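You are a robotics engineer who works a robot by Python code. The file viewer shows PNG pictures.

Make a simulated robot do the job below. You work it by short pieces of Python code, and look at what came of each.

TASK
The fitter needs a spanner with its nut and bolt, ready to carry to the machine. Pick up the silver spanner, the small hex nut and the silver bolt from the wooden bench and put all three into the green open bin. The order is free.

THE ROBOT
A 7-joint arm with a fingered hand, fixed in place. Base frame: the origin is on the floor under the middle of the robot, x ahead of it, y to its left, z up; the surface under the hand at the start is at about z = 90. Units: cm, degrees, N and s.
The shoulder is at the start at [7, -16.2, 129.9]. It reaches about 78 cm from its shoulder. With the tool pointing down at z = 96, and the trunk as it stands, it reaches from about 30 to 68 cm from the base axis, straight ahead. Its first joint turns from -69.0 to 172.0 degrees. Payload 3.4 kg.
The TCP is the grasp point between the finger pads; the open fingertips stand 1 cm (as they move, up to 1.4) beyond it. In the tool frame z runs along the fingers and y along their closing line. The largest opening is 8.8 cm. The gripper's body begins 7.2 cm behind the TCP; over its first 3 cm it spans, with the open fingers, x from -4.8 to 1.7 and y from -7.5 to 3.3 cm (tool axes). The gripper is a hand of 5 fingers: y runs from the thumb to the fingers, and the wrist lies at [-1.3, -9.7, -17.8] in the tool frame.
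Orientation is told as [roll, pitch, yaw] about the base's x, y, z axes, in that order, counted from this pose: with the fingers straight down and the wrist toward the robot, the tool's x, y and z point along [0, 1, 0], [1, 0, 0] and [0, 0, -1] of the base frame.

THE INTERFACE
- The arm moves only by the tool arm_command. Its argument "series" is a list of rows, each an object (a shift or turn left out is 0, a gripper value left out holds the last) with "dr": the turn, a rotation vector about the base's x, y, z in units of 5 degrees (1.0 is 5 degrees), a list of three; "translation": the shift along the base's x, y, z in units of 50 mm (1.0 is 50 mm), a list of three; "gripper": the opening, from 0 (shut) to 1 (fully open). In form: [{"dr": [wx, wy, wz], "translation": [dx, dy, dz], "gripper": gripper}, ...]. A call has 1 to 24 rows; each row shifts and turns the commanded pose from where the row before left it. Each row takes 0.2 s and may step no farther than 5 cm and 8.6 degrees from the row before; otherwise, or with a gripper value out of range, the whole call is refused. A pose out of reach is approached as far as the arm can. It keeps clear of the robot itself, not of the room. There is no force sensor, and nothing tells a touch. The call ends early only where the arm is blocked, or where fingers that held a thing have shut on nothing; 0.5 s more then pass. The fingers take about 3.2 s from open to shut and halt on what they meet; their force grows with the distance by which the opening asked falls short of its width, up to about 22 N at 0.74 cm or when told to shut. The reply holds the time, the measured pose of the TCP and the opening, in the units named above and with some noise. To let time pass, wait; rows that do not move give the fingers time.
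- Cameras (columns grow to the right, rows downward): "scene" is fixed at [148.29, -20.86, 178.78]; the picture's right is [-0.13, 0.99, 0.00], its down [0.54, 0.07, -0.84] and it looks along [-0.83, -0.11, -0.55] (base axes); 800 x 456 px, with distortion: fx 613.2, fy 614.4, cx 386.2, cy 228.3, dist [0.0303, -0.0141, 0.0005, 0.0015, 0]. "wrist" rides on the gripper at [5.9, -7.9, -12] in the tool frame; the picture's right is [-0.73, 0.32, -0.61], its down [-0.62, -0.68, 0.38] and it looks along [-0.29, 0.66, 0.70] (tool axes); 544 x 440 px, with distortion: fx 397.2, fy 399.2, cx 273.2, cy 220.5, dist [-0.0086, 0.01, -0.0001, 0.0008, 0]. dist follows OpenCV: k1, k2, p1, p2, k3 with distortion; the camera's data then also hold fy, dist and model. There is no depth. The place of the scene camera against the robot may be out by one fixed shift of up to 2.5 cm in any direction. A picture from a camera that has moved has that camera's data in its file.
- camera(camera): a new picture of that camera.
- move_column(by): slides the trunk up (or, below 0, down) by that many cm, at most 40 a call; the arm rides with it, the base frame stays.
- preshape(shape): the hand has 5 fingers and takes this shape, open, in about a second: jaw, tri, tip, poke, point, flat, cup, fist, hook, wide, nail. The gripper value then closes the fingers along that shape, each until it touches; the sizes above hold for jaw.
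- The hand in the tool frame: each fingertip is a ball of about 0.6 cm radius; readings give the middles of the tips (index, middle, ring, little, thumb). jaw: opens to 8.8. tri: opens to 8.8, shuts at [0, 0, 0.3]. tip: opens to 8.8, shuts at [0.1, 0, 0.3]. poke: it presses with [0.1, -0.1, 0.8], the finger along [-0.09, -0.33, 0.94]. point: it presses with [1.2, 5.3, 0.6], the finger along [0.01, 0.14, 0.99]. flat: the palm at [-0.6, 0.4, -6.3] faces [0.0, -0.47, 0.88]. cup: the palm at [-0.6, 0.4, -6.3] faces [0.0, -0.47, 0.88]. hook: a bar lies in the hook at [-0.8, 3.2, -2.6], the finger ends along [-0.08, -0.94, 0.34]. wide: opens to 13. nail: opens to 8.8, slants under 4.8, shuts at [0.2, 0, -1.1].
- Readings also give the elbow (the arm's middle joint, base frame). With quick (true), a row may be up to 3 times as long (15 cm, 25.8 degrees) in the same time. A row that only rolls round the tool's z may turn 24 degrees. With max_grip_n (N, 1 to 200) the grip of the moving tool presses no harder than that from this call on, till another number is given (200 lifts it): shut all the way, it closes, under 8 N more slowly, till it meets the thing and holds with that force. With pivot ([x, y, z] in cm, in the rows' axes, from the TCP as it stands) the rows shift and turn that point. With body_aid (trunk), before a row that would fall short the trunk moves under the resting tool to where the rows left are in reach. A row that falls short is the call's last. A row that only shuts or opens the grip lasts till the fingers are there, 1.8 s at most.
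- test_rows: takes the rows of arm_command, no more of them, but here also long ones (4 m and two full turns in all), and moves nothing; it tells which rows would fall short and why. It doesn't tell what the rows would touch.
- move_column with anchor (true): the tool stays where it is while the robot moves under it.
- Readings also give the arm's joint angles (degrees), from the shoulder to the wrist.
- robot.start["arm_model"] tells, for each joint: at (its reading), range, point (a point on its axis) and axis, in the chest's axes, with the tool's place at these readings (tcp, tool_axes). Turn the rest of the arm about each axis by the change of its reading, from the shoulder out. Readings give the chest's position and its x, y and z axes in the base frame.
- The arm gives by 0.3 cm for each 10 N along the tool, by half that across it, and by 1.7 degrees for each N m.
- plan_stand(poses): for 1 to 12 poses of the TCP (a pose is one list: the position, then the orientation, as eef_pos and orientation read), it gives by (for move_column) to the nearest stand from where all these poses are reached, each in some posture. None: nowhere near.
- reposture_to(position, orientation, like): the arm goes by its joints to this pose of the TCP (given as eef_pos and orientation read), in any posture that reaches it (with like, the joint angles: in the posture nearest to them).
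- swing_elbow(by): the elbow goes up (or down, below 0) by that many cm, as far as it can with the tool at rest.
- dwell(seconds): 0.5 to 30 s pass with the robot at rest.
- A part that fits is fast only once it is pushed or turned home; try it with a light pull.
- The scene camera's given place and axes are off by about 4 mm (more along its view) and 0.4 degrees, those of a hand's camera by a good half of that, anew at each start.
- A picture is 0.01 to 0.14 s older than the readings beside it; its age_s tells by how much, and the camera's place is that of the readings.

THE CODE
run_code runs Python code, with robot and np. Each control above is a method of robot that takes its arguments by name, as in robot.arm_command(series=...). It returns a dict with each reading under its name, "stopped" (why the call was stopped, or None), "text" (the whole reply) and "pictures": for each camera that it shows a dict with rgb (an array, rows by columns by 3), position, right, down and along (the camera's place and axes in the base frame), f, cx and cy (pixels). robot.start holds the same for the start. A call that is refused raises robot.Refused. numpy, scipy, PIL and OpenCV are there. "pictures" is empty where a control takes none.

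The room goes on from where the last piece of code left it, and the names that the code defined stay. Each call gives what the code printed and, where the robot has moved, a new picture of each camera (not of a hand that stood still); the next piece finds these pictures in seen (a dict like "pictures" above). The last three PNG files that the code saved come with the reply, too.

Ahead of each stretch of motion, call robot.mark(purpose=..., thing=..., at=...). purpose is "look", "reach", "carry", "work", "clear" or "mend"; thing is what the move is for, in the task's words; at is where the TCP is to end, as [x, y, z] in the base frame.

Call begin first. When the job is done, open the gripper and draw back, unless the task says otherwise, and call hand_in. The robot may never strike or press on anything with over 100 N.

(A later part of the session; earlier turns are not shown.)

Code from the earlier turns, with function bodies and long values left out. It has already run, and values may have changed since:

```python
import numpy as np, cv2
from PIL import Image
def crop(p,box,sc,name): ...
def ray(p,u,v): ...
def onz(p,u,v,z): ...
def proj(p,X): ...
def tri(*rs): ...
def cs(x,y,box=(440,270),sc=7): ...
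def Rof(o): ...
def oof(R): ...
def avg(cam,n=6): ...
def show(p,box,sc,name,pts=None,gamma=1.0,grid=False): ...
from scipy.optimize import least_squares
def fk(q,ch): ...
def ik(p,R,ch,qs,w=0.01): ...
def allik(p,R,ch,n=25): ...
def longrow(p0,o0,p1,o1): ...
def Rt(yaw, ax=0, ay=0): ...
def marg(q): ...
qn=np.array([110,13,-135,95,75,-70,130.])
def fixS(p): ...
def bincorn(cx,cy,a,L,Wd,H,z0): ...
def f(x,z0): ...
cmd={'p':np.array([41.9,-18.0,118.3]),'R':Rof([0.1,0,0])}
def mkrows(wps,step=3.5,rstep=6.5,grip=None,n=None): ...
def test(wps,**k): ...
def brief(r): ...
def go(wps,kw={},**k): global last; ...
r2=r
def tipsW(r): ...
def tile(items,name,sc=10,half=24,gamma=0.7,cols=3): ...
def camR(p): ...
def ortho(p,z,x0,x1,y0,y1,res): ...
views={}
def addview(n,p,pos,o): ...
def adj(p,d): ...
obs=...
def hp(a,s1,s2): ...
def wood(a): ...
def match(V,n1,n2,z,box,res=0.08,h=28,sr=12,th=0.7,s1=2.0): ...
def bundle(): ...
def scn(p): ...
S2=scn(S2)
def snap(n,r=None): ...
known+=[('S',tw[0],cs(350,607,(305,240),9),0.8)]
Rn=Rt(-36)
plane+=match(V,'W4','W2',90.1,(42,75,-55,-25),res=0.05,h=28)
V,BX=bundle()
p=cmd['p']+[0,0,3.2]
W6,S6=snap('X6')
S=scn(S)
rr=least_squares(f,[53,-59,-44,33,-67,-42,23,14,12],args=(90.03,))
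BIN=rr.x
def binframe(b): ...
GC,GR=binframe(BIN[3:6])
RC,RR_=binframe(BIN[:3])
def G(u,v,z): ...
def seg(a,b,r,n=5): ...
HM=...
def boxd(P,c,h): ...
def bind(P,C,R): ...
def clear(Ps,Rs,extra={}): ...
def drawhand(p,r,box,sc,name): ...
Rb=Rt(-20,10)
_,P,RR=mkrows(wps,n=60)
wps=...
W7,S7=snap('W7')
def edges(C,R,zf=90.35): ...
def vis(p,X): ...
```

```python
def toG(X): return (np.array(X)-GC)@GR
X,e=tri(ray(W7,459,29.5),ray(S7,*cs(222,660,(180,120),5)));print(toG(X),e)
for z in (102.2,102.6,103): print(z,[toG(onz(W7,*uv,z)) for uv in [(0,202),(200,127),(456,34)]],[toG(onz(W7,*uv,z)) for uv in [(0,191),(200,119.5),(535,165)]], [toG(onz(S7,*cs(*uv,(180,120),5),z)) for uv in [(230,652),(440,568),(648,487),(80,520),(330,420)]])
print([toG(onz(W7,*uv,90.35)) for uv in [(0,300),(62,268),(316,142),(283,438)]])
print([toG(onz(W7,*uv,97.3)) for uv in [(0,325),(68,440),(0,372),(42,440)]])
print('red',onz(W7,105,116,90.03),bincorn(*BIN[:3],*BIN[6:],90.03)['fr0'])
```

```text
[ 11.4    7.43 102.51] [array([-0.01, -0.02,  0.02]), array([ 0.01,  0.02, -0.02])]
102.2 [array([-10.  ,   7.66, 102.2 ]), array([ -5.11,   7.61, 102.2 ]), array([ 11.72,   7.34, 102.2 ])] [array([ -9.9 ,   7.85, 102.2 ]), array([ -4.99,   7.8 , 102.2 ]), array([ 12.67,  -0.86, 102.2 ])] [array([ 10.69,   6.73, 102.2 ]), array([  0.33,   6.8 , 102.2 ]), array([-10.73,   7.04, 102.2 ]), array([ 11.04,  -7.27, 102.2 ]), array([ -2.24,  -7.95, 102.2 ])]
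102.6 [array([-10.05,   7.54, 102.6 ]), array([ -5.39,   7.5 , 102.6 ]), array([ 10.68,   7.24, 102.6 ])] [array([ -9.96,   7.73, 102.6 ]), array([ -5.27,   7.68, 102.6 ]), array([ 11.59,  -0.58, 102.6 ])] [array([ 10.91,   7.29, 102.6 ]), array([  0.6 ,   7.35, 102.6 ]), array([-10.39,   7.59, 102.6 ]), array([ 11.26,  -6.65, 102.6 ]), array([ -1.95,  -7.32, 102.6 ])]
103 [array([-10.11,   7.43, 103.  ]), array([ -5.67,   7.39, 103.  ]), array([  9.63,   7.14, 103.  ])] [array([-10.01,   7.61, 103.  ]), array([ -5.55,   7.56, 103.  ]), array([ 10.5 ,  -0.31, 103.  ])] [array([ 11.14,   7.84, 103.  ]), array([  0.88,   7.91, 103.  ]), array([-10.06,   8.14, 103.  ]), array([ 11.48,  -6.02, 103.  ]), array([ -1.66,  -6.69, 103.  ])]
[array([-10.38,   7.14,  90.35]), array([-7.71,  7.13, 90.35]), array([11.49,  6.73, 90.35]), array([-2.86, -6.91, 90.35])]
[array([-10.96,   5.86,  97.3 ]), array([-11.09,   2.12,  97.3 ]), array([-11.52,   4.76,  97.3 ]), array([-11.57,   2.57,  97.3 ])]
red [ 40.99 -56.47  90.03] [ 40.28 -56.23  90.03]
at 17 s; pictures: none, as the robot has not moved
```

```python
def bind(P,C,R):
    Q=(P-C)@R;L,Wd=11.5,7.35
    return np.min([boxd(Q,[0,s*(Wd-.1),96.3],[L,.3,6.3]) for s in (1,-1)]+[boxd(Q,[L-.3,0,96.3],[.5,Wd,6.3]),boxd(Q,[-L+.2,0,93.8],[.3,Wd,3.8])],0)
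print(clear([G(-3.5,1.8,90.3)],[Rb]))
r=go([(G(-3.5,1.8,90.3),Rb)],n=6)
robot.mark(purpose='clear',thing='small hex nut',at=list(G(-3.5,1.5,106)))
r=robot.arm_command(series=[{'gripper':0.3}]);last=r;brief(r)
W8,S8=snap('X8')
show(W8,(200,200,340,370),5,'a.png',None,0.6)
```

```text
{'index': (1.9, 0), 'thumb': (3.5, 0), 'knuck': (1.8, 0), 'palm': (2.4, 0), 'flange': (3.4, 0), 'cam': (0.7, 0)}
{'stopped': None, 'time': 18.9, 'eef_pos': [31.83, -63.76, 90.37], 'orientation': [0.3, 9.8, -19.8], 'grip_width': 1.08, 'joint angles': [31.4, 96.7, -66.4, 66.5, 122.7, -35.3, -22.2], 'elbow': [7.52, -47.21, 121.19], 'chest position': [0.01, -0.39, 119.88]}
index,thumb [0.26, 0.99, -1.02] [0.12, -1.56, -1.11]
cmd [ 31.87 -63.91  90.3 ] [  0.  10. -20.]
{'stopped': None, 'time': 20.2, 'eef_pos': [31.82, -63.78, 90.39], 'orientation': [0.2, 9.9, -19.9], 'grip_width': 2.81, 'joint angles': [31.4, 96.7, -66.4, 66.5, 122.7, -35.3, -22.2], 'elbow': [7.26, -47.16, 121.0], 'chest position': [0.02, -0.39, 119.88]}
index,thumb [0.14, 1.94, -1.12] [0.21, -2.05, -1.14]
at 20 s; pictures: scene, wrist, a.png
```

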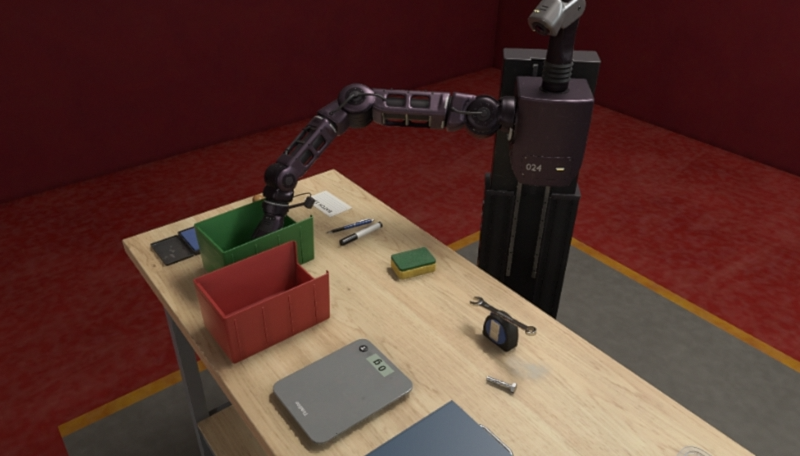

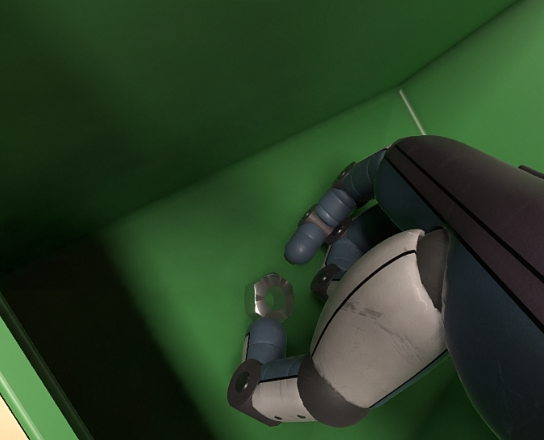

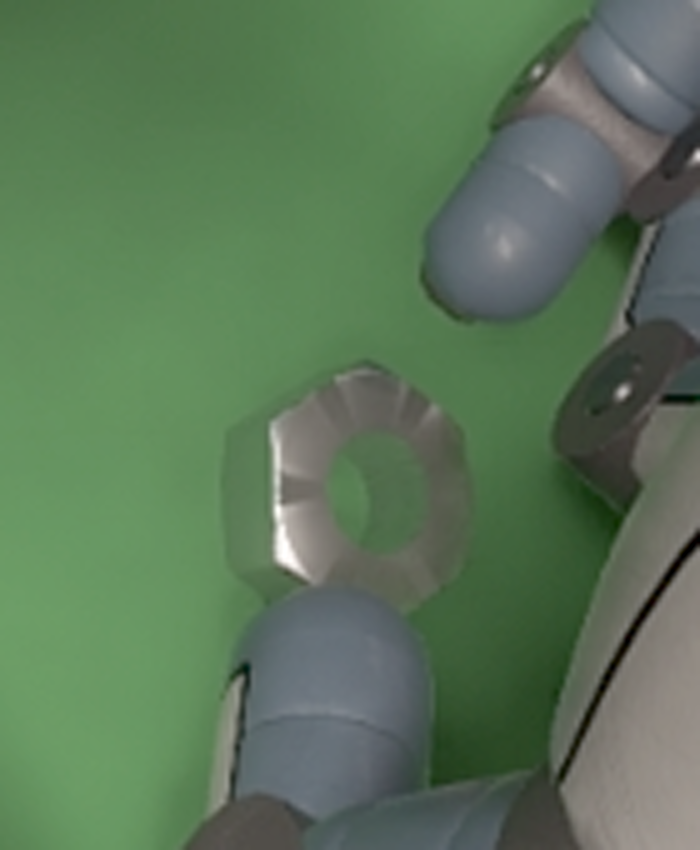

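```python
pt={k:tri(*[ray(V[n],*u) for n,u in o.items()])[0] for k,o in obs.items()}
ring=pt['ring']-[0,0,0.4];jm=(pt['tipA']+pt['tipB'])/2
print(pt['ring'],pt['tipA'],pt['tipB'])
# shank axis: intersect the planes through each camera and the shank's middle line
def planeof(p,a,b):
    o,d1=ray(p,*a);_,d2=ray(p,*b);n=np.cross(d1,d2);return o,n/np.linalg.norm(n)
o,n=planeof(V['S'],cs(310,238,(460,285),12),cs(770,505,(460,285),12))
def hit(p,uv,o,n): a,d=ray(p,*uv);return a+d*((o-a)@n)/(d@n)
A=hit(V['W0'],cs(338,880,(20,155),6),o,n);B=hit(V['W0'],cs(293,230,(20,155),6),o,n)
ax_=(B-A)/np.linalg.norm(B-A);print(A,B,np.degrees(np.arctan2(ax_[1],ax_[0])),np.degrees(np.arcsin(ax_[2])))
sy=np.cross(ax_,[0,0,1]);sy/=np.linalg.norm(sy);sn=np.cross(sy,ax_)
def planeview(p,O,e1,e2,r1,r2_,res,gamma=0.6):
    a=np.arange(*r1,res);b=np.arange(*r2_,res);X=O+a[None,:,None]*e1+b[:,None,None]*e2
    uv=proj(p,X.reshape(-1,3)).reshape(len(b),len(a),2).astype(np.float32)
    im=cv2.remap((255*(p['rgb']/255.)**gamma).astype(np.uint8),uv[...,0],uv[...,1],cv2.INTER_CUBIC)
    for i in range(int(np.ceil(r1[0])),int(r1[1])+1):
        cv2.putText(im,str(i),(int((i-r1[0])/res)-5,12),0,0.45,(255,255,0),1)
        for j in range(int(np.ceil(r2_[0])),int(r2_[1])+1): cv2.circle(im,(int((i-r1[0])/res),int((j-r2_[0])/res)),2 if j==0 else 1,(0,255,255),-1)
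    return im
Image.fromarray(np.vstack([planeview(V[k],A,ax_,sy,(-5,15),(-3,3),0.02) for k in ('W0','W1','S')])).save('a.png')
Image.fromarray(np.vstack([planeview(V['S'],A+sy*1.45,ax_,-sn,(-3,11),(-2,8),0.02),planeview(V['S'],A-sy*1.45,ax_,-sn,(-3,11),(-2,8),0.02)])).save('b.png')
for q_ in [(555,795),(685,735),(280,590)]:
    X=onz(V['S'],*cs(*q_,(460,285),12),90.03);print(X,(X-A)@np.array([ax_,sy,sn]).T)
ch=np.array([0,-.35,119.9])
for z in (105,100,91.5):
  for yaw,ax,ay in [(-130,15,5),(-120,15,5),(-115,10,8),(-120,20,10),(-110,15,10)]:
    q,e=ik(G(1.5,0,z),Rt(yaw,ax,ay),ch,np.array([100,75,-120,55,75,-70,100.]),w=0.002);print(z,yaw,ax,ay,q.round(0),round(e,2),round(marg(q)))
```

```text
[58.15 -5.31 98.75] [ 47.73 -16.86  95.65] [ 46.37 -16.08  95.75]
[ 48.67 -14.18  96.3 ] [56.97 -6.47 98.17] 42.86940139240512 9.352195511157676
[55.5  -8.99 90.03] [ 7.41  0.84 -7.57]
[53.74 -6.76 90.03] [ 7.63 -1.98 -7.61]
[ 51.11 -13.59  90.03] [ 1.14  1.23 -6.54]
105 -130 15 5 [ 128.   73. -147.   39.   91.  -81.   93.] 1.22 0
105 -120 15 5 [ 135.   76. -147.   46.   85.  -81.   87.] 0.58 0
105 -115 10 8 [ 143.   82. -147.   56.   72.  -81.   90.] 0.76 0
105 -120 20 10 [ 145.   82. -147.   51.   80.  -81.   87.] 0.32 0
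105 -110 15 10 [ 150.   86. -147.   57.   72.  -81.   82.] 0.27 0
100 -130 15 5 [ 116.   79. -130.   47.   81.  -81.  100.] 0.02 0
100 -120 15 5 [ 110.   82. -118.   50.   75.  -80.   91.] 0.01 1
100 -115 10 8 [  99.   87. -103.   61.   65.  -80.   94.] 0.01 1
100 -120 20 10 [  99.   87. -102.   54.   75.  -78.   90.] 0.01 3
100 -110 15 10 [ 82.  89. -84.  59.  70. -76.  85.] 0.01 5
91.5 -130 15 5 [  83.   76. -108.   42.   84.  -70.  101.] 0.01 11
91.5 -120 15 5 [  79.   79. -102.   46.   81.  -68.   93.] 0.0 13
91.5 -115 10 8 [ 72.  84. -93.  56.  71. -65.  99.] 0.0 16
91.5 -120 20 10 [ 70.  83. -90.  49.  84. -63.  92.] 0.0 18
91.5 -110 15 10 [ 63.  85. -82.  55.  77. -60.  89.] 0.0 21
at 20 s; pictures: a.png, b.png
```

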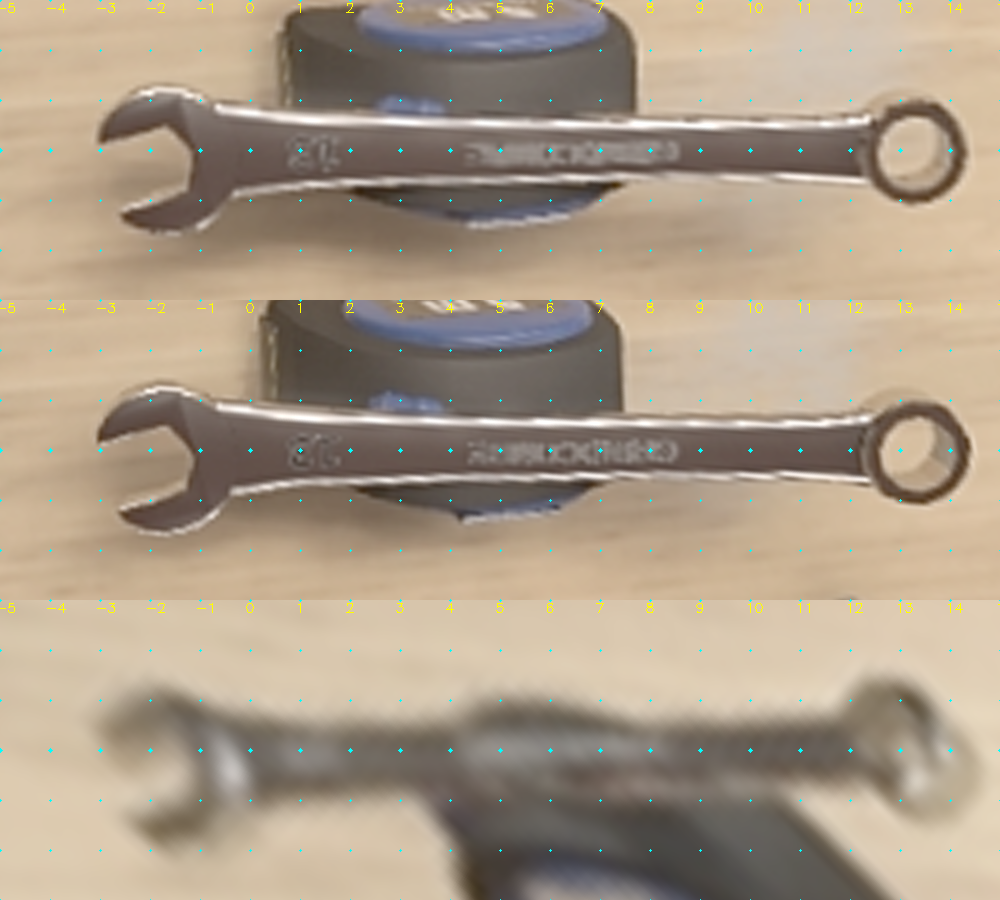

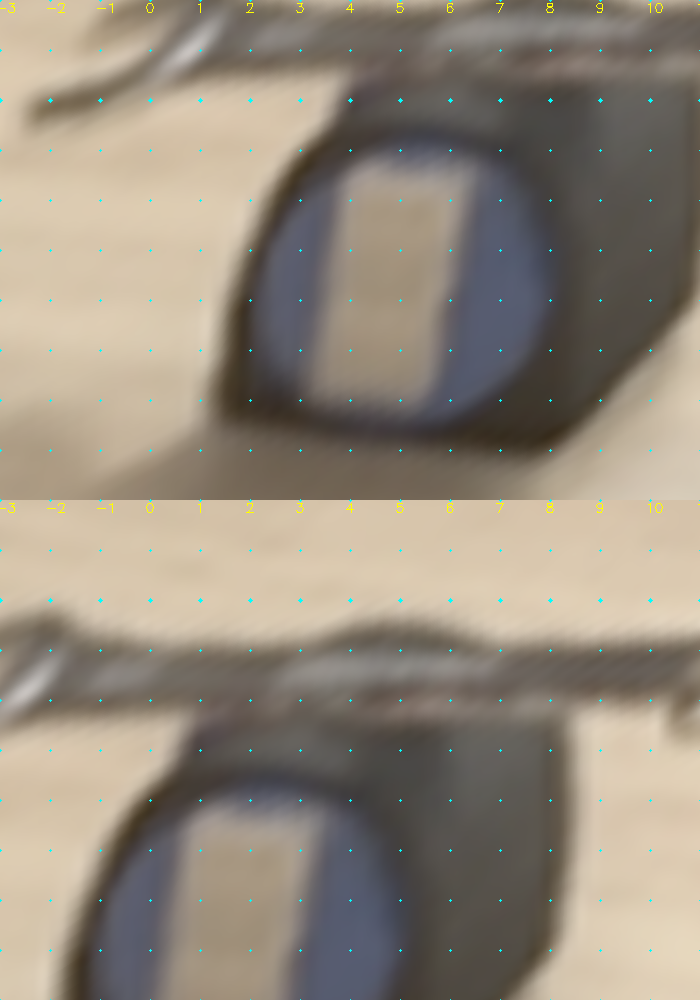

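```python
Rs=np.array([ax_,sy,-sn]).T;print(oof(Rs),np.linalg.det(Rs))
gp=A+8.0*ax_;pre=gp+7*sn;print(gp,pre)
test([(G(-3.5,1.5,104),Rb),([38,-52,107],Rt(-25,6,3)),([50,-22,108],Rt(-40,1,8)),(pre,Rs)],step=4.2)
q1,e1=ik(G(-3.8,1.7,106),Rb,ch,np.array([32,110,-48,70,118,-55,-15.]),w=0.02)
q2,e2=ik(pre,Rs,ch,qn,w=0.002);print(q1,e1,q2,e2)
for t in np.linspace(0,1,11):
    a,B_,pts=fk(q1+(q2-q1)*t,ch);print(a,oof(B_),pts[3],min(v[0] for v in clear([a],[B_]).values()))
```

```text
[  9.35   0.   -47.13] 1.0000000000000002
[54.45 -8.81 97.6 ] [ 53.62  -9.58 104.51]
19 rows: every row is in reach
fingertips at the last pose, as now bent (base frame): [[54.9, -11.0, 105.7], [52.4, -10.2, 108.4], [51.2, -11.2, 109.1], [50.3, -11.6, 109.3], [52.3, -8.0, 105.7]]
[ 31.59 107.81 -46.41  69.47 116.11 -56.95 -15.52] 0.0020540244914824513 [ 125.21   19.33 -133.65  107.07   78.35  -69.16  135.31] 0.00504361900668195
[ 31.58 -63.78 106.  ] [ -0.  10. -20.] [  4.74 -46.31 127.38] 5.1
[ 34.9  -57.72  99.27] [ 11.7   16.08 -23.12] [  6.58 -47.16 122.94] -1.2
[ 39.13 -50.18  94.85] [ 20.32  22.93 -23.63] [  9.72 -47.18 119.35] -1.0
[ 43.36 -41.89  92.71] [ 25.59  29.26 -22.8 ] [ 13.79 -46.4  116.99] 0.4
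[ 46.89 -33.55  92.42] [ 27.16  34.15 -22.29] [ 18.37 -44.88 116.08] 3.7
[ 49.37 -25.81  93.39] [ 24.96  36.77 -23.55] [ 22.96 -42.67 116.7 ] 10.7
[ 50.82 -19.24  95.02] [ 19.82  36.3  -27.12] [ 27.1  -39.87 118.76] 17.8
[ 51.55 -14.22  96.91] [ 13.76  32.1  -32.16] [ 30.38 -36.55 122.03] 23.3
[ 52.03 -10.97  98.94] [  9.12  24.14 -37.39] [ 32.47 -32.82 126.2 ] 27.2
[ 52.66  -9.49 101.33] [  7.42  13.1  -42.25] [ 33.2  -28.78 130.84] 29.9
[ 53.62  -9.58 104.51] [  9.35   0.01 -47.12] [ 32.49 -24.52 135.54] 31.6
at 20 s; pictures: scene, wrist
```

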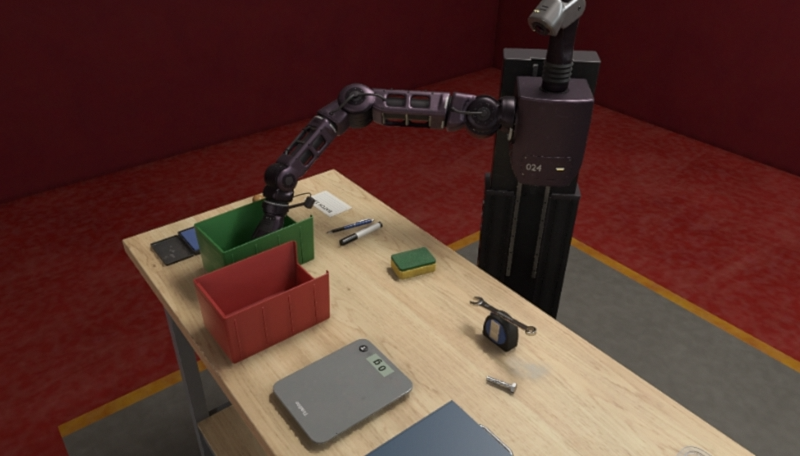

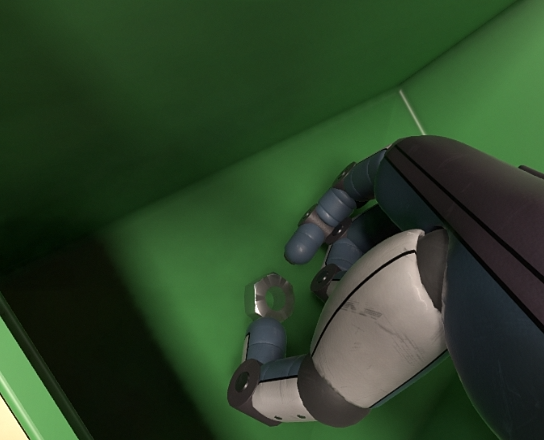

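```python
r=go([(G(-3.6,1.6,105.5),Rb)],step=3.5)
robot.mark(purpose='reach',thing='silver spanner',at=[float(x) for x in gp])
r=robot.preshape(shape='tri');last=r;print(r['text'])
W9,S9=snap('W9')
wps=[([38,-52,107.5],Rt(-25,6,3)),([50,-22,108],Rt(-40,1,8)),(pre,Rs)]
test(wps,step=4.0,grip=0.36)
test(wps+[(gp,Rs)],step=4.0,grip=0.36)
```

```text
{'stopped': None, 'time': 22.3, 'eef_pos': [31.75, -63.99, 105.62], 'orientation': [0.3, 9.9, -19.9], 'grip_width': 2.73, 'joint angles': [30.0, 108.2, -46.2, 69.6, 117.4, -55.8, -16.0], 'elbow': [4.85, -45.98, 127.83], 'chest position': [0.01, -0.39, 119.86]}
index,thumb [0.14, 1.94, -1.12] [0.21, -2.05, -1.14]
cmd [ 31.66 -63.99 105.5 ] [  0.  10. -20.]
time: 23.2
eef_pos: [31.74, -63.99, 105.62]
orientation: [0.3, 9.9, -19.9]
grip_width: 8.02
shape: tri
fingertips: [[0.74, 4.76, 0.25], [-0.79, 4.38, 0.43], [-2.06, -0.59, -4.69], [-3.09, -0.7, -5.24], [0.01, -4.96, 0.1]]
joint angles: [30.0, 108.2, -46.2, 69.6, 117.4, -55.8, -16.0]
elbow: [4.85, -45.98, 127.83]
trunk travel left (down, up): [-68.6, 25.4]
chest position: [0.01, -0.39, 119.86]
chest axes: [[1.0, 0.0, 0.0002], [0.0, 1.0, 0.0029], [-0.0002, -0.0029, 1.0]]
16 rows: every row is in reach
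fingertips at the last pose, as now bent (base frame): [[57.5, -12.6, 104.5], [56.3, -13.6, 104.1], [51.1, -11.0, 108.9], [50.3, -11.7, 109.2], [50.2, -5.9, 104.5]]
18 rows: every row is in reach
fingertips at the last pose, as now bent (base frame): [[58.3, -11.9, 97.6], [57.2, -12.8, 97.3], [52.0, -10.3, 102.0], [51.1, -10.9, 102.3], [51.1, -5.1, 97.6]]
at 23 s; pictures: scene, wrist
```

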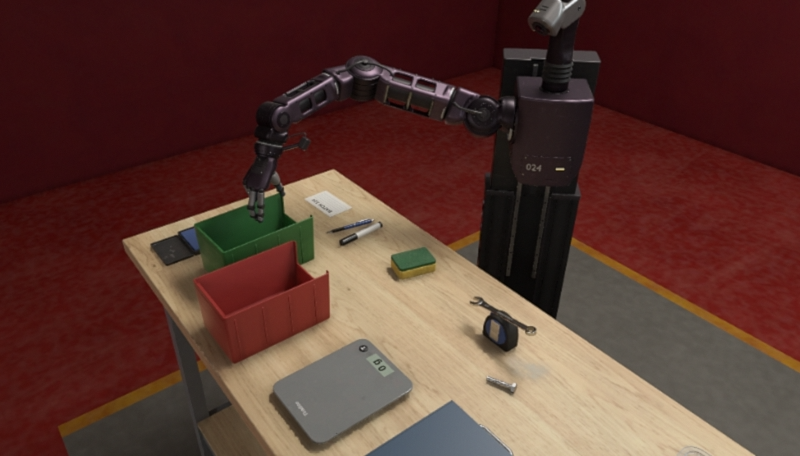

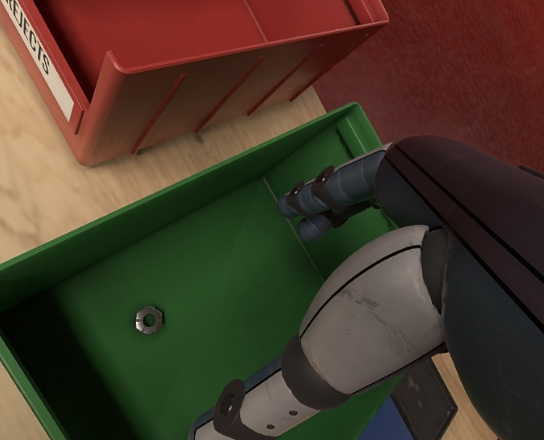

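```python
print('nut in bin',toG(onz(W9,149.5,320,91.15)))
r=go(wps,step=4.0,grip=0.33,kw={'max_grip_n':200});print(r['fingertips'])
W10,S10=snap('W10')
Image.fromarray(np.vstack([planeview(p_,A,ax_,sy,(-5,15),(-3,3),0.02) for p_ in (W10,V['W1'],S10)])).save('a.png')
show(S10,(440,190,590,360),6,'b.png',tipsW(r),0.6)
```

```text
nut in bin [-3.83  1.97 91.15]
{'stopped': None, 'time': 28.6, 'eef_pos': [53.81, -9.31, 104.58], 'orientation': [9.1, 0.0, -47.3], 'grip_width': 2.91, 'joint angles': [122.4, 20.9, -129.5, 106.5, 76.8, -73.4, 134.2], 'elbow': [32.93, -25.26, 134.34], 'chest position': [0.19, -0.16, 120.03]}
index,thumb [0.7, 2.09, 0.4] [-0.01, -2.08, 0.18]
cmd [ 53.62  -9.58 104.51] [  9.35   0.   -47.13]
[[0.7, 2.09, 0.4], [-0.7, 2.13, 0.34], [-2.06, -0.59, -4.69], [-3.09, -0.7, -5.24], [-0.01, -2.08, 0.18]]
at 29 s; pictures: scene, wrist, a.png, b.png
```

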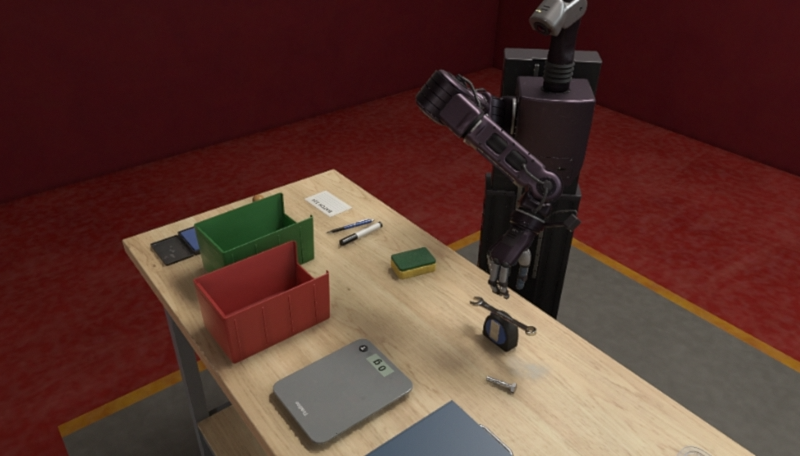

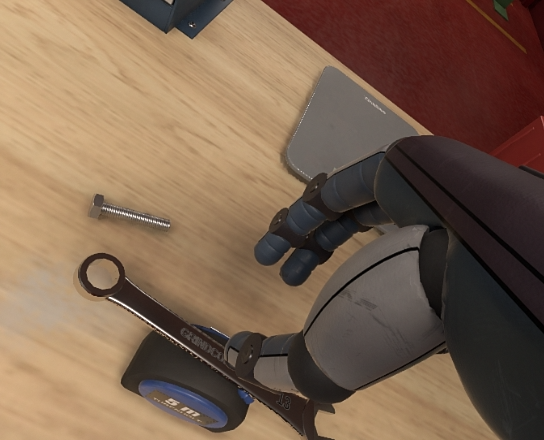

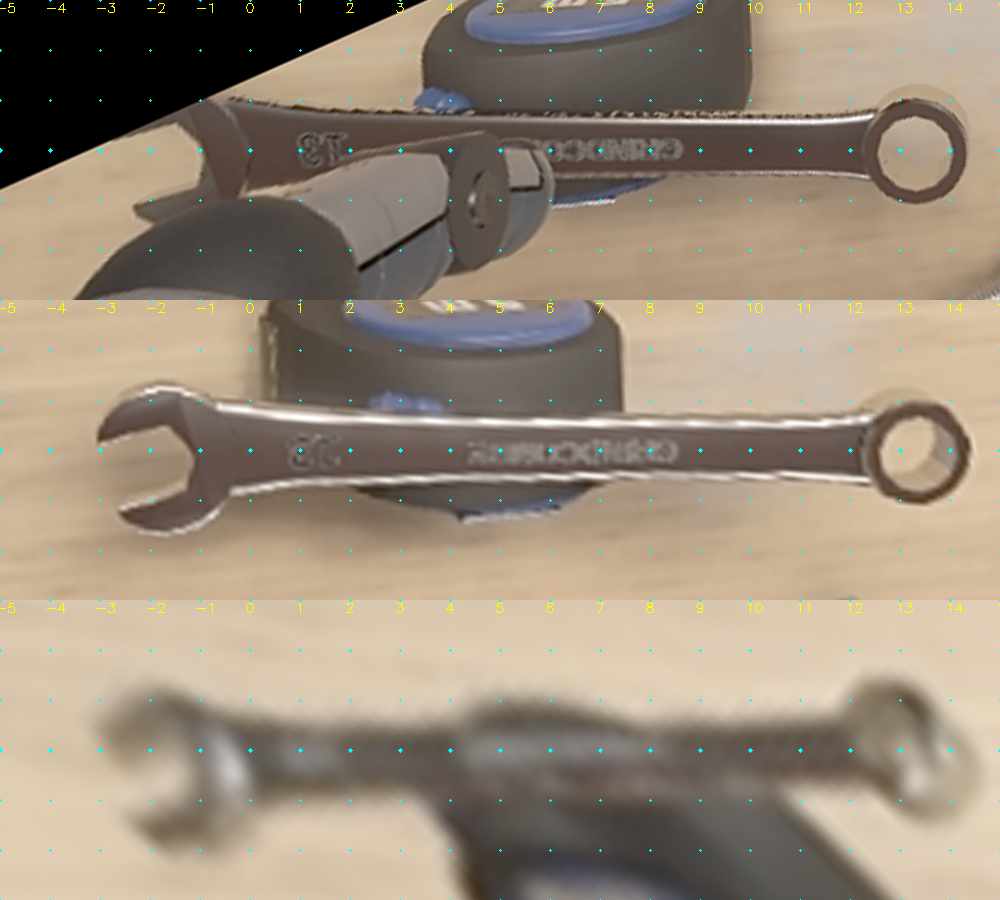

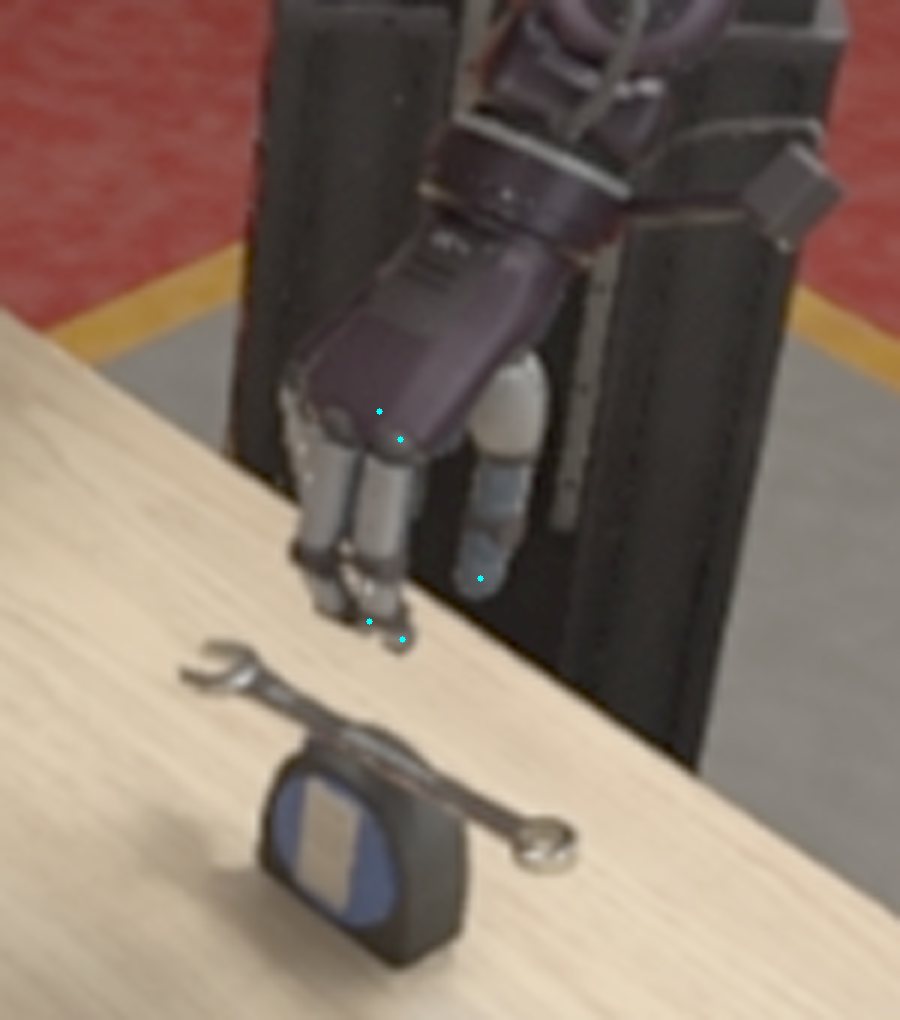

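```python
def pv(p,s_,y_): return tuple(proj(p,A+s_*ax_+y_*sy)[0])
obs['ring']['W10']=pv(W10,13.3,0.02)
obs['txt']={'W10':pv(W10,8.64,0.0),'W1':pv(V['W1'],8.56,0.03),'W0':pv(V['W0'],8.56,0.03)}
obs['13']={'W10':pv(W10,1.2,0.0),'W1':pv(V['W1'],1.05,0.03),'W0':pv(V['W0'],1.03,0.05)}
tw=tipsW(r);known+=[('S',tw[0],cs(400,637,(440,190),6),0.8),('S',tw[4],cs(480,578,(440,190),6),0.8)]
plane+=match(V,'W10','W1',90.03,(45,95,-40,10))[::2]+match(V,'W10','S',90.03,(45,95,-40,10))
for k in ('W7','W9'): views['X'+k]=views.pop(k)
V,BX=bundle()
pt={k:tri(*[ray(V[n],*u) for n,u in o.items()]) for k,o in obs.items()}
for k in ('ring','txt','13','tipA','tipB'): print(k,(pt[k][0]-A)@np.array([ax_,sy,sn]).T,pt[k][1])
W10=V['W10']
Image.fromarray(np.vstack([planeview(V[k],A,ax_,sy,(4,15),(-2,2),0.01) for k in ('W10','W1','S')])).save('a.png')
Image.fromarray(np.hstack([planeview(V[k],np.array([65,-10,90.65]),np.array([1,0,0]),np.array([0,-1,0]),(-3,3),(-4,4),0.015) for k in ('W10','W1','S')])).save('b.png')
show(dict(V['T'],rgb=W10['rgb']),(200,180,360,390),5,'c.png',np.array(r['fingertips'])[[0,1,4]],0.6)
```

```text
W10 W1 28
W10 S 1
wrist [-0.38 -0.03  0.22 -0.03  0.04 -0.05] scene [-0.07  0.29 -0.58  0.15 -0.15 -0.18] z 90.00967407591976 0.08128241172970693 rms 0.3379710749560643
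[[-0.01 -0.01 -0.02  0.03 -0.01 -0.  ]
 [ 0.01 -0.01  0.01 -0.01  0.   -0.  ]
 [-0.06  0.03  0.08 -0.05 -0.03 -0.01]
 [-0.02 -0.08 -0.02  0.04 -0.01 -0.  ]
 [ 0.07  0.03 -0.01 -0.01  0.02 -0.  ]
 [ 0.05  0.    0.   -0.    0.05  0.01]]
ring [13.27 -0.03  0.27] [array([ 0.  , -0.02, -0.  ]), array([0.  , 0.03, 0.01]), array([ 0.  , -0.01, -0.  ]), array([-0.01,  0.01, -0.  ])]
txt [8.59 0.03 0.03] [array([ 0., -0.,  0.]), array([-0.01,  0.  , -0.  ]), array([0., 0., 0.])]
13 [ 1.08  0.06 -0.06] [array([ 0., -0.,  0.]), array([-0.  ,  0.01, -0.  ]), array([-0.  , -0.01, -0.  ])]
tipA [-2.55  1.34 -0.27] [array([ 0.02, -0.02,  0.01]), array([-0.03, -0.04, -0.01]), array([ 0.01,  0.06, -0.  ])]
tipB [-2.99 -0.16 -0.09] [array([0.01, 0.02, 0.  ]), array([-0.02, -0.07,  0.  ]), array([ 0.  ,  0.04, -0.  ])]
at 29 s; pictures: a.png, b.png, c.png
```

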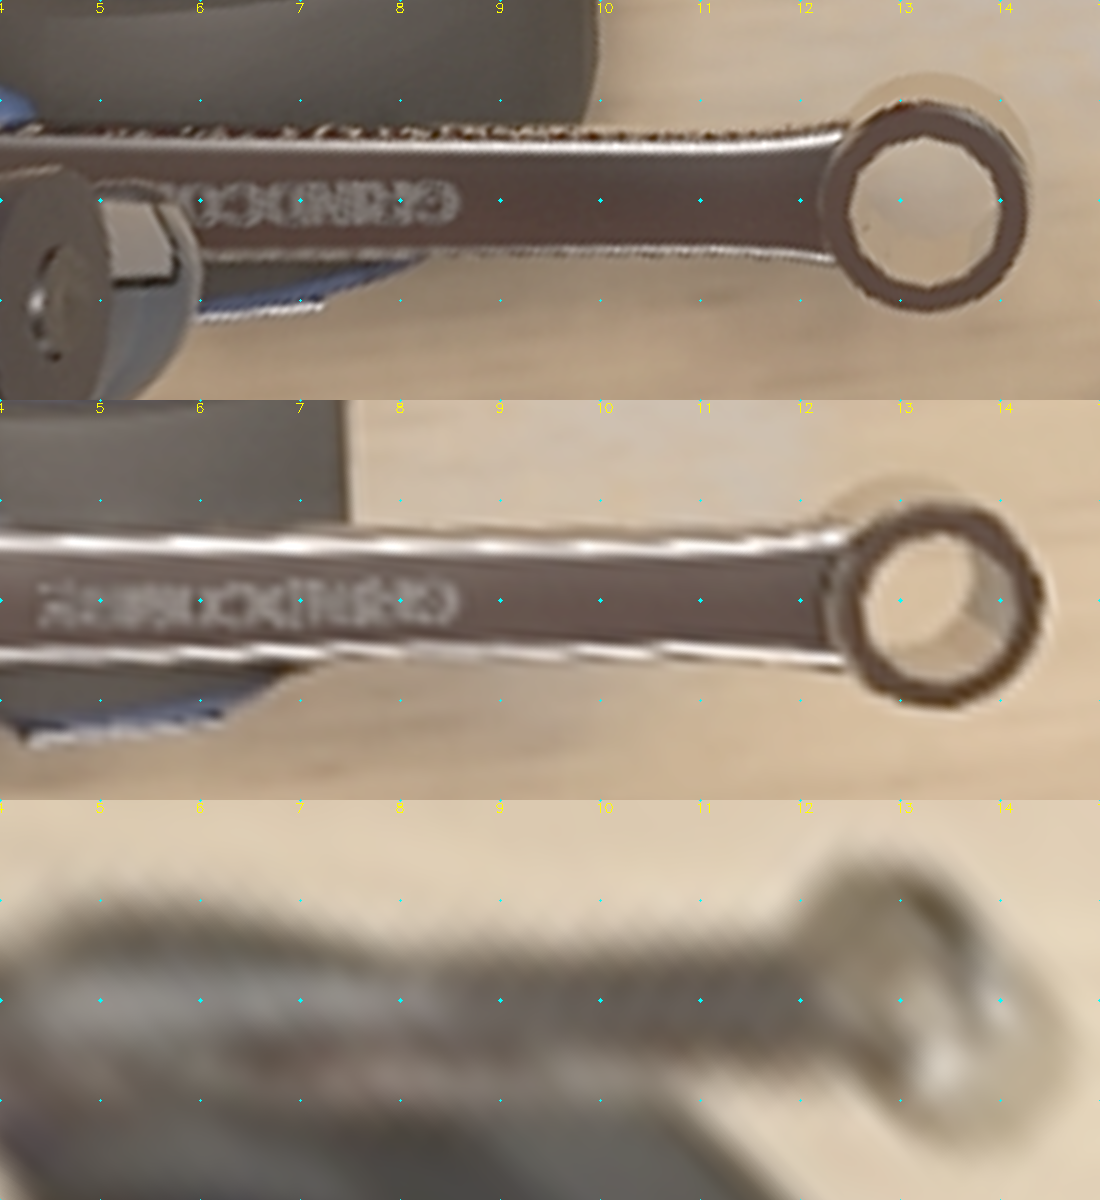

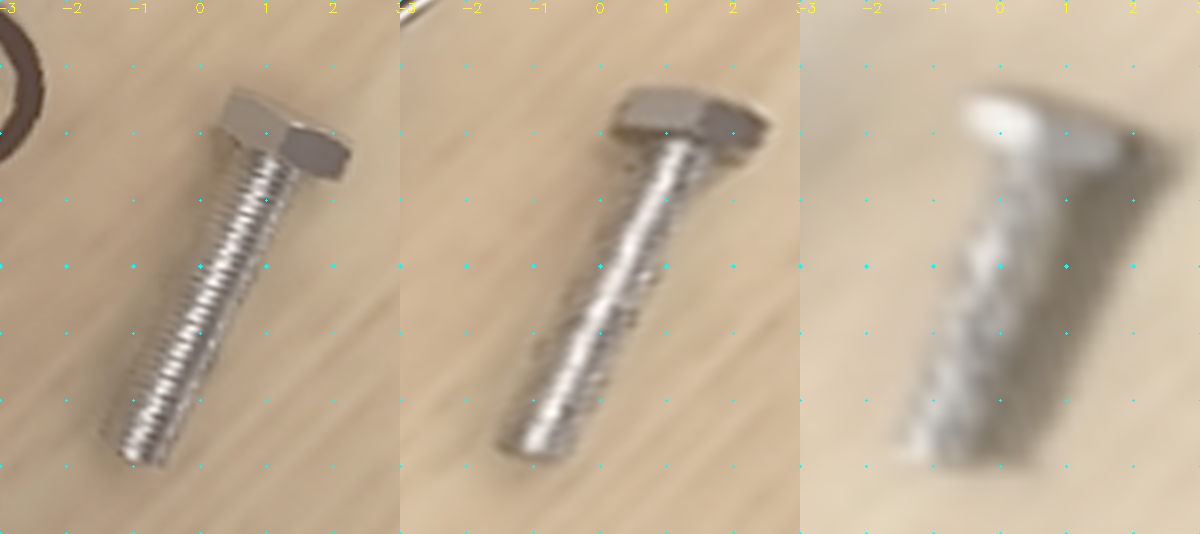

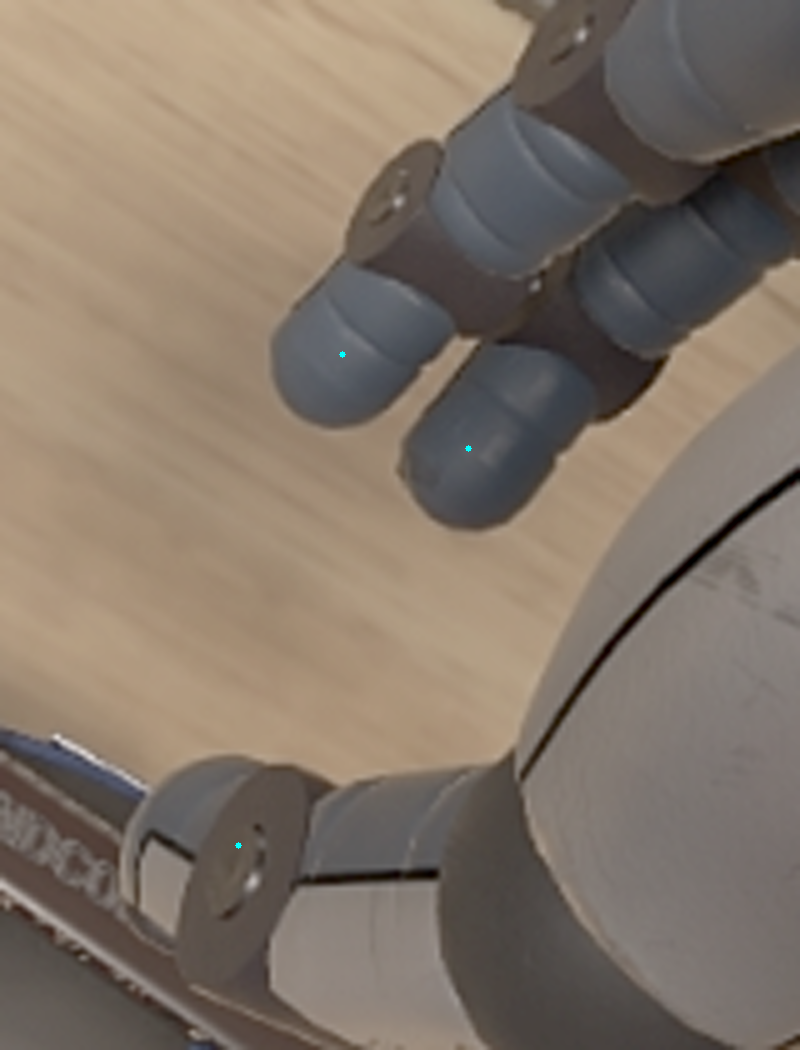

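```python
SF=np.array([ax_,sy,sn]).T
gp=A+SF@[8.3,0.03,0.0];off=np.array(r['eef_pos'])-cmd['p'];print(off@SF)
robot.mark(purpose='reach',thing='silver spanner',at=[float(x) for x in gp])
r=go([(gp-off*0.85,Rs)],n=6)
W11,S11=snap('W11');print((tipsW(r)[[0,1,4]]-A)@SF)
Image.fromarray(np.vstack([planeview(p_,A,ax_,sy,(4,15),(-3,3),0.01) for p_ in (W11,S11)])).save('a.png')
show(S11,(460,265,545,360),10,'b.png',tipsW(r)[[0,1,4]],0.6)
```

```text
[ 0.33 -0.07  0.02]
{'stopped': None, 'time': 30.9, 'eef_pos': [54.54, -8.83, 97.89], 'orientation': [9.1, 0.0, -47.3], 'grip_width': 2.91, 'joint angles': [113.7, 17.9, -132.7, 103.6, 69.1, -70.1, 140.5], 'elbow': [35.4, -23.71, 130.52], 'chest position': [0.2, -0.15, 120.0]}
index,thumb [0.7, 2.09, 0.4] [-0.01, -2.08, 0.18]
cmd [54.52 -8.86 97.59] [  9.35   0.   -47.13]
[[ 8.79  2.17 -0.12]
 [ 7.39  2.2  -0.06]
 [ 8.09 -2.    0.1 ]]
at 31 s; pictures: scene, wrist, a.png, b.png
```

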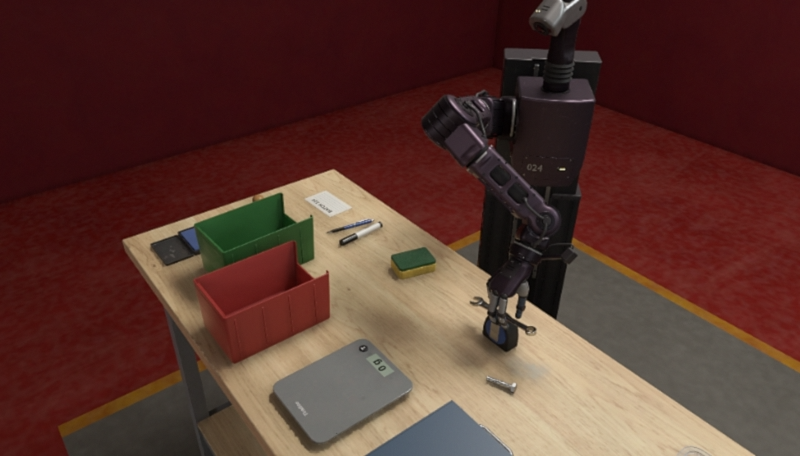

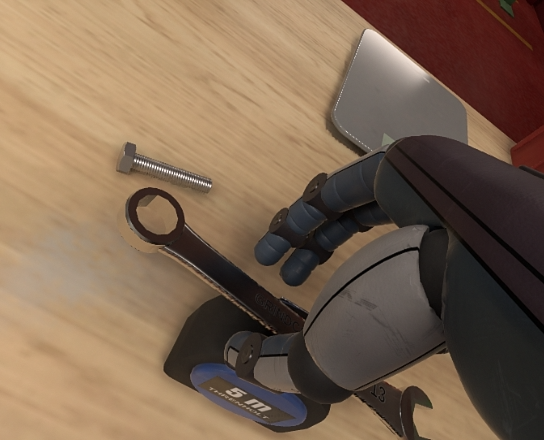

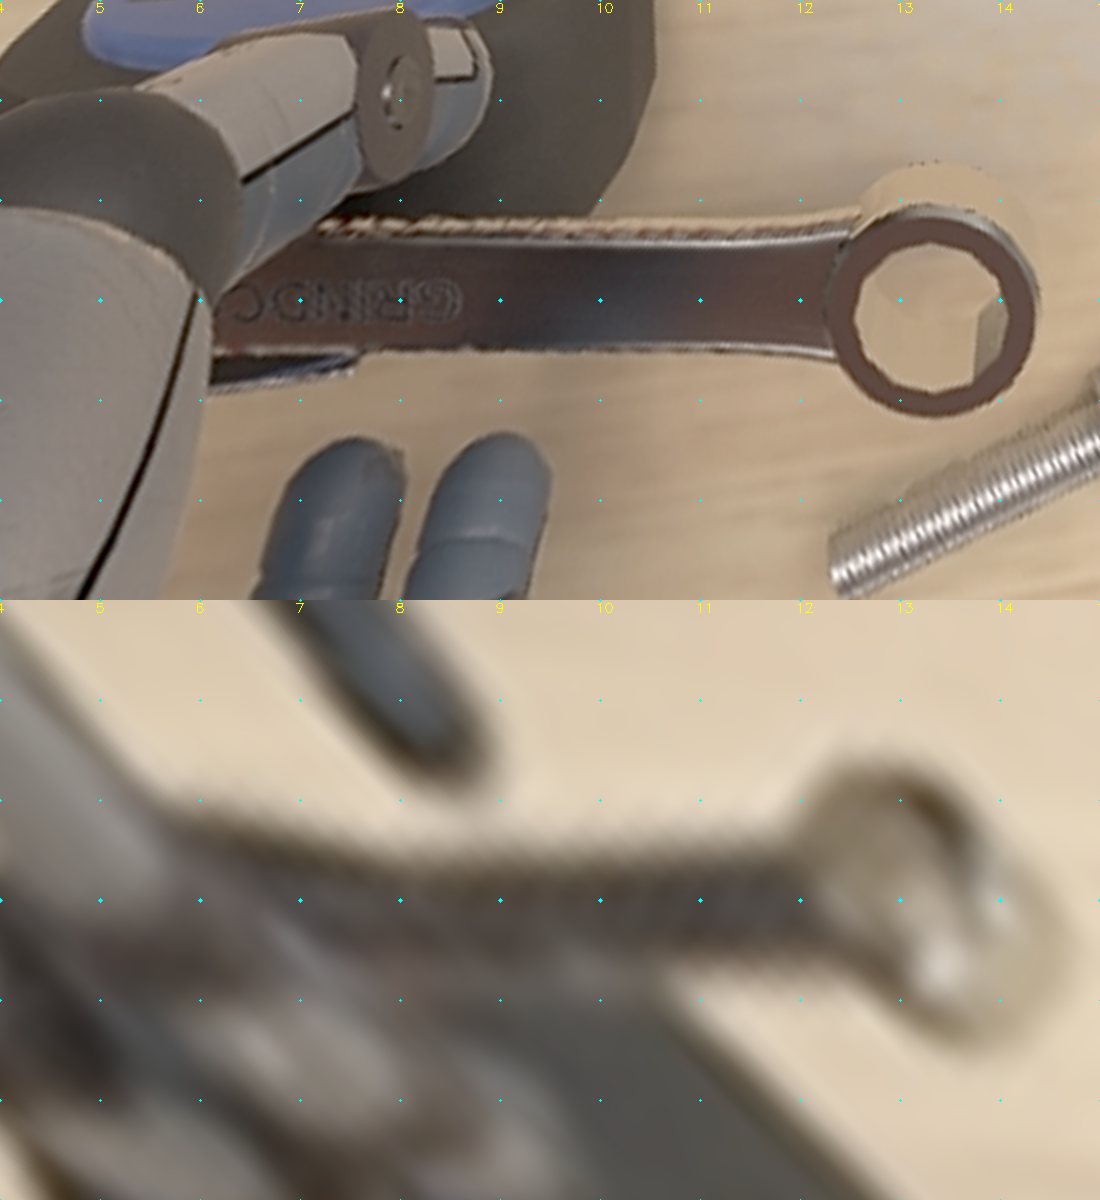

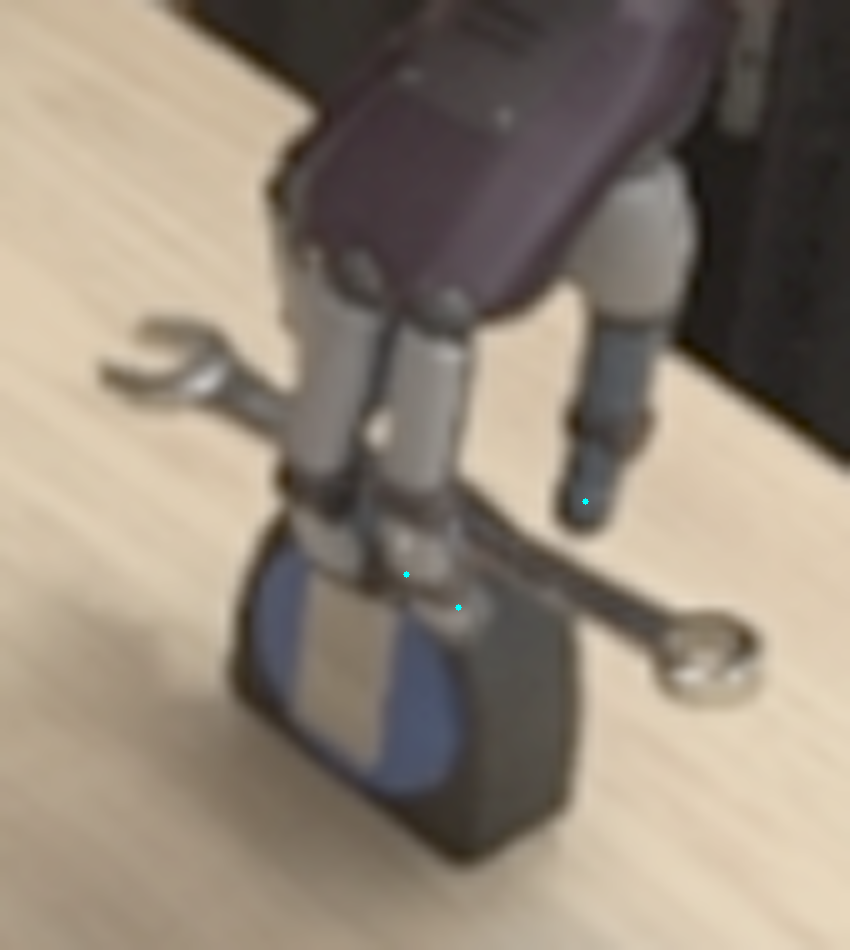

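```python
r=go([(cmd['p']+SF@[0.2,-0.06,-0.3],Rs)],n=1)
t_=(tipsW(r)[[0,1,4]]-A)@SF;print(t_)
if -0.55<t_[:,2].mean()<-0.18 and t_[1,0]>7.35:
    r=robot.arm_command(series=[{'gripper':0.0}],max_grip_n=16);last=r;brief(r);print(r['fingertips']);print((tipsW(r)[[0,1,4]]-A)@SF)
W12,S12=snap('X12')
Image.fromarray(np.vstack([planeview(p_,A,ax_,sy,(-5,15),(-3,3),0.02) for p_ in (W11,W12,S12)])).save('a.png')
show(S12,(460,265,545,360),10,'b.png',tipsW(r)[[0,1,4]],0.6)
```

```text
{'stopped': None, 'time': 31.6, 'eef_pos': [54.56, -8.7, 97.64], 'orientation': [9.1, 0.0, -47.3], 'grip_width': 2.91, 'joint angles': [113.2, 17.5, -132.6, 102.9, 69.0, -70.1, 140.4], 'elbow': [35.32, -23.56, 130.29], 'chest position': [0.21, -0.14, 120.0]}
index,thumb [0.7, 2.09, 0.4] [-0.01, -2.08, 0.18]
cmd [54.66 -8.65 97.32] [  9.35   0.   -47.13]
[[ 8.85  2.09 -0.39]
 [ 7.45  2.12 -0.32]
 [ 8.15 -2.08 -0.17]]
{'stopped': None, 'time': 33.7, 'eef_pos': [54.54, -8.71, 97.63], 'orientation': [9.1, -0.1, -47.1], 'grip_width': 0.34, 'joint angles': [113.2, 17.5, -132.6, 103.0, 69.0, -70.1, 140.5], 'elbow': [35.32, -23.56, 130.29], 'chest position': [0.21, -0.14, 120.0]}
index,thumb [0.69, 0.4, 0.19] [0.09, -0.13, -0.18]
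[[0.69, 0.4, 0.19], [-0.77, 0.16, 0.04], [-2.16, -0.63, -5.07], [-3.01, -0.69, -5.6], [0.09, -0.13, -0.18]]
[[ 8.82  0.39 -0.18]
 [ 7.36  0.15 -0.03]
 [ 8.23 -0.14  0.19]]
at 34 s; pictures: scene, wrist, a.png, b.png
```

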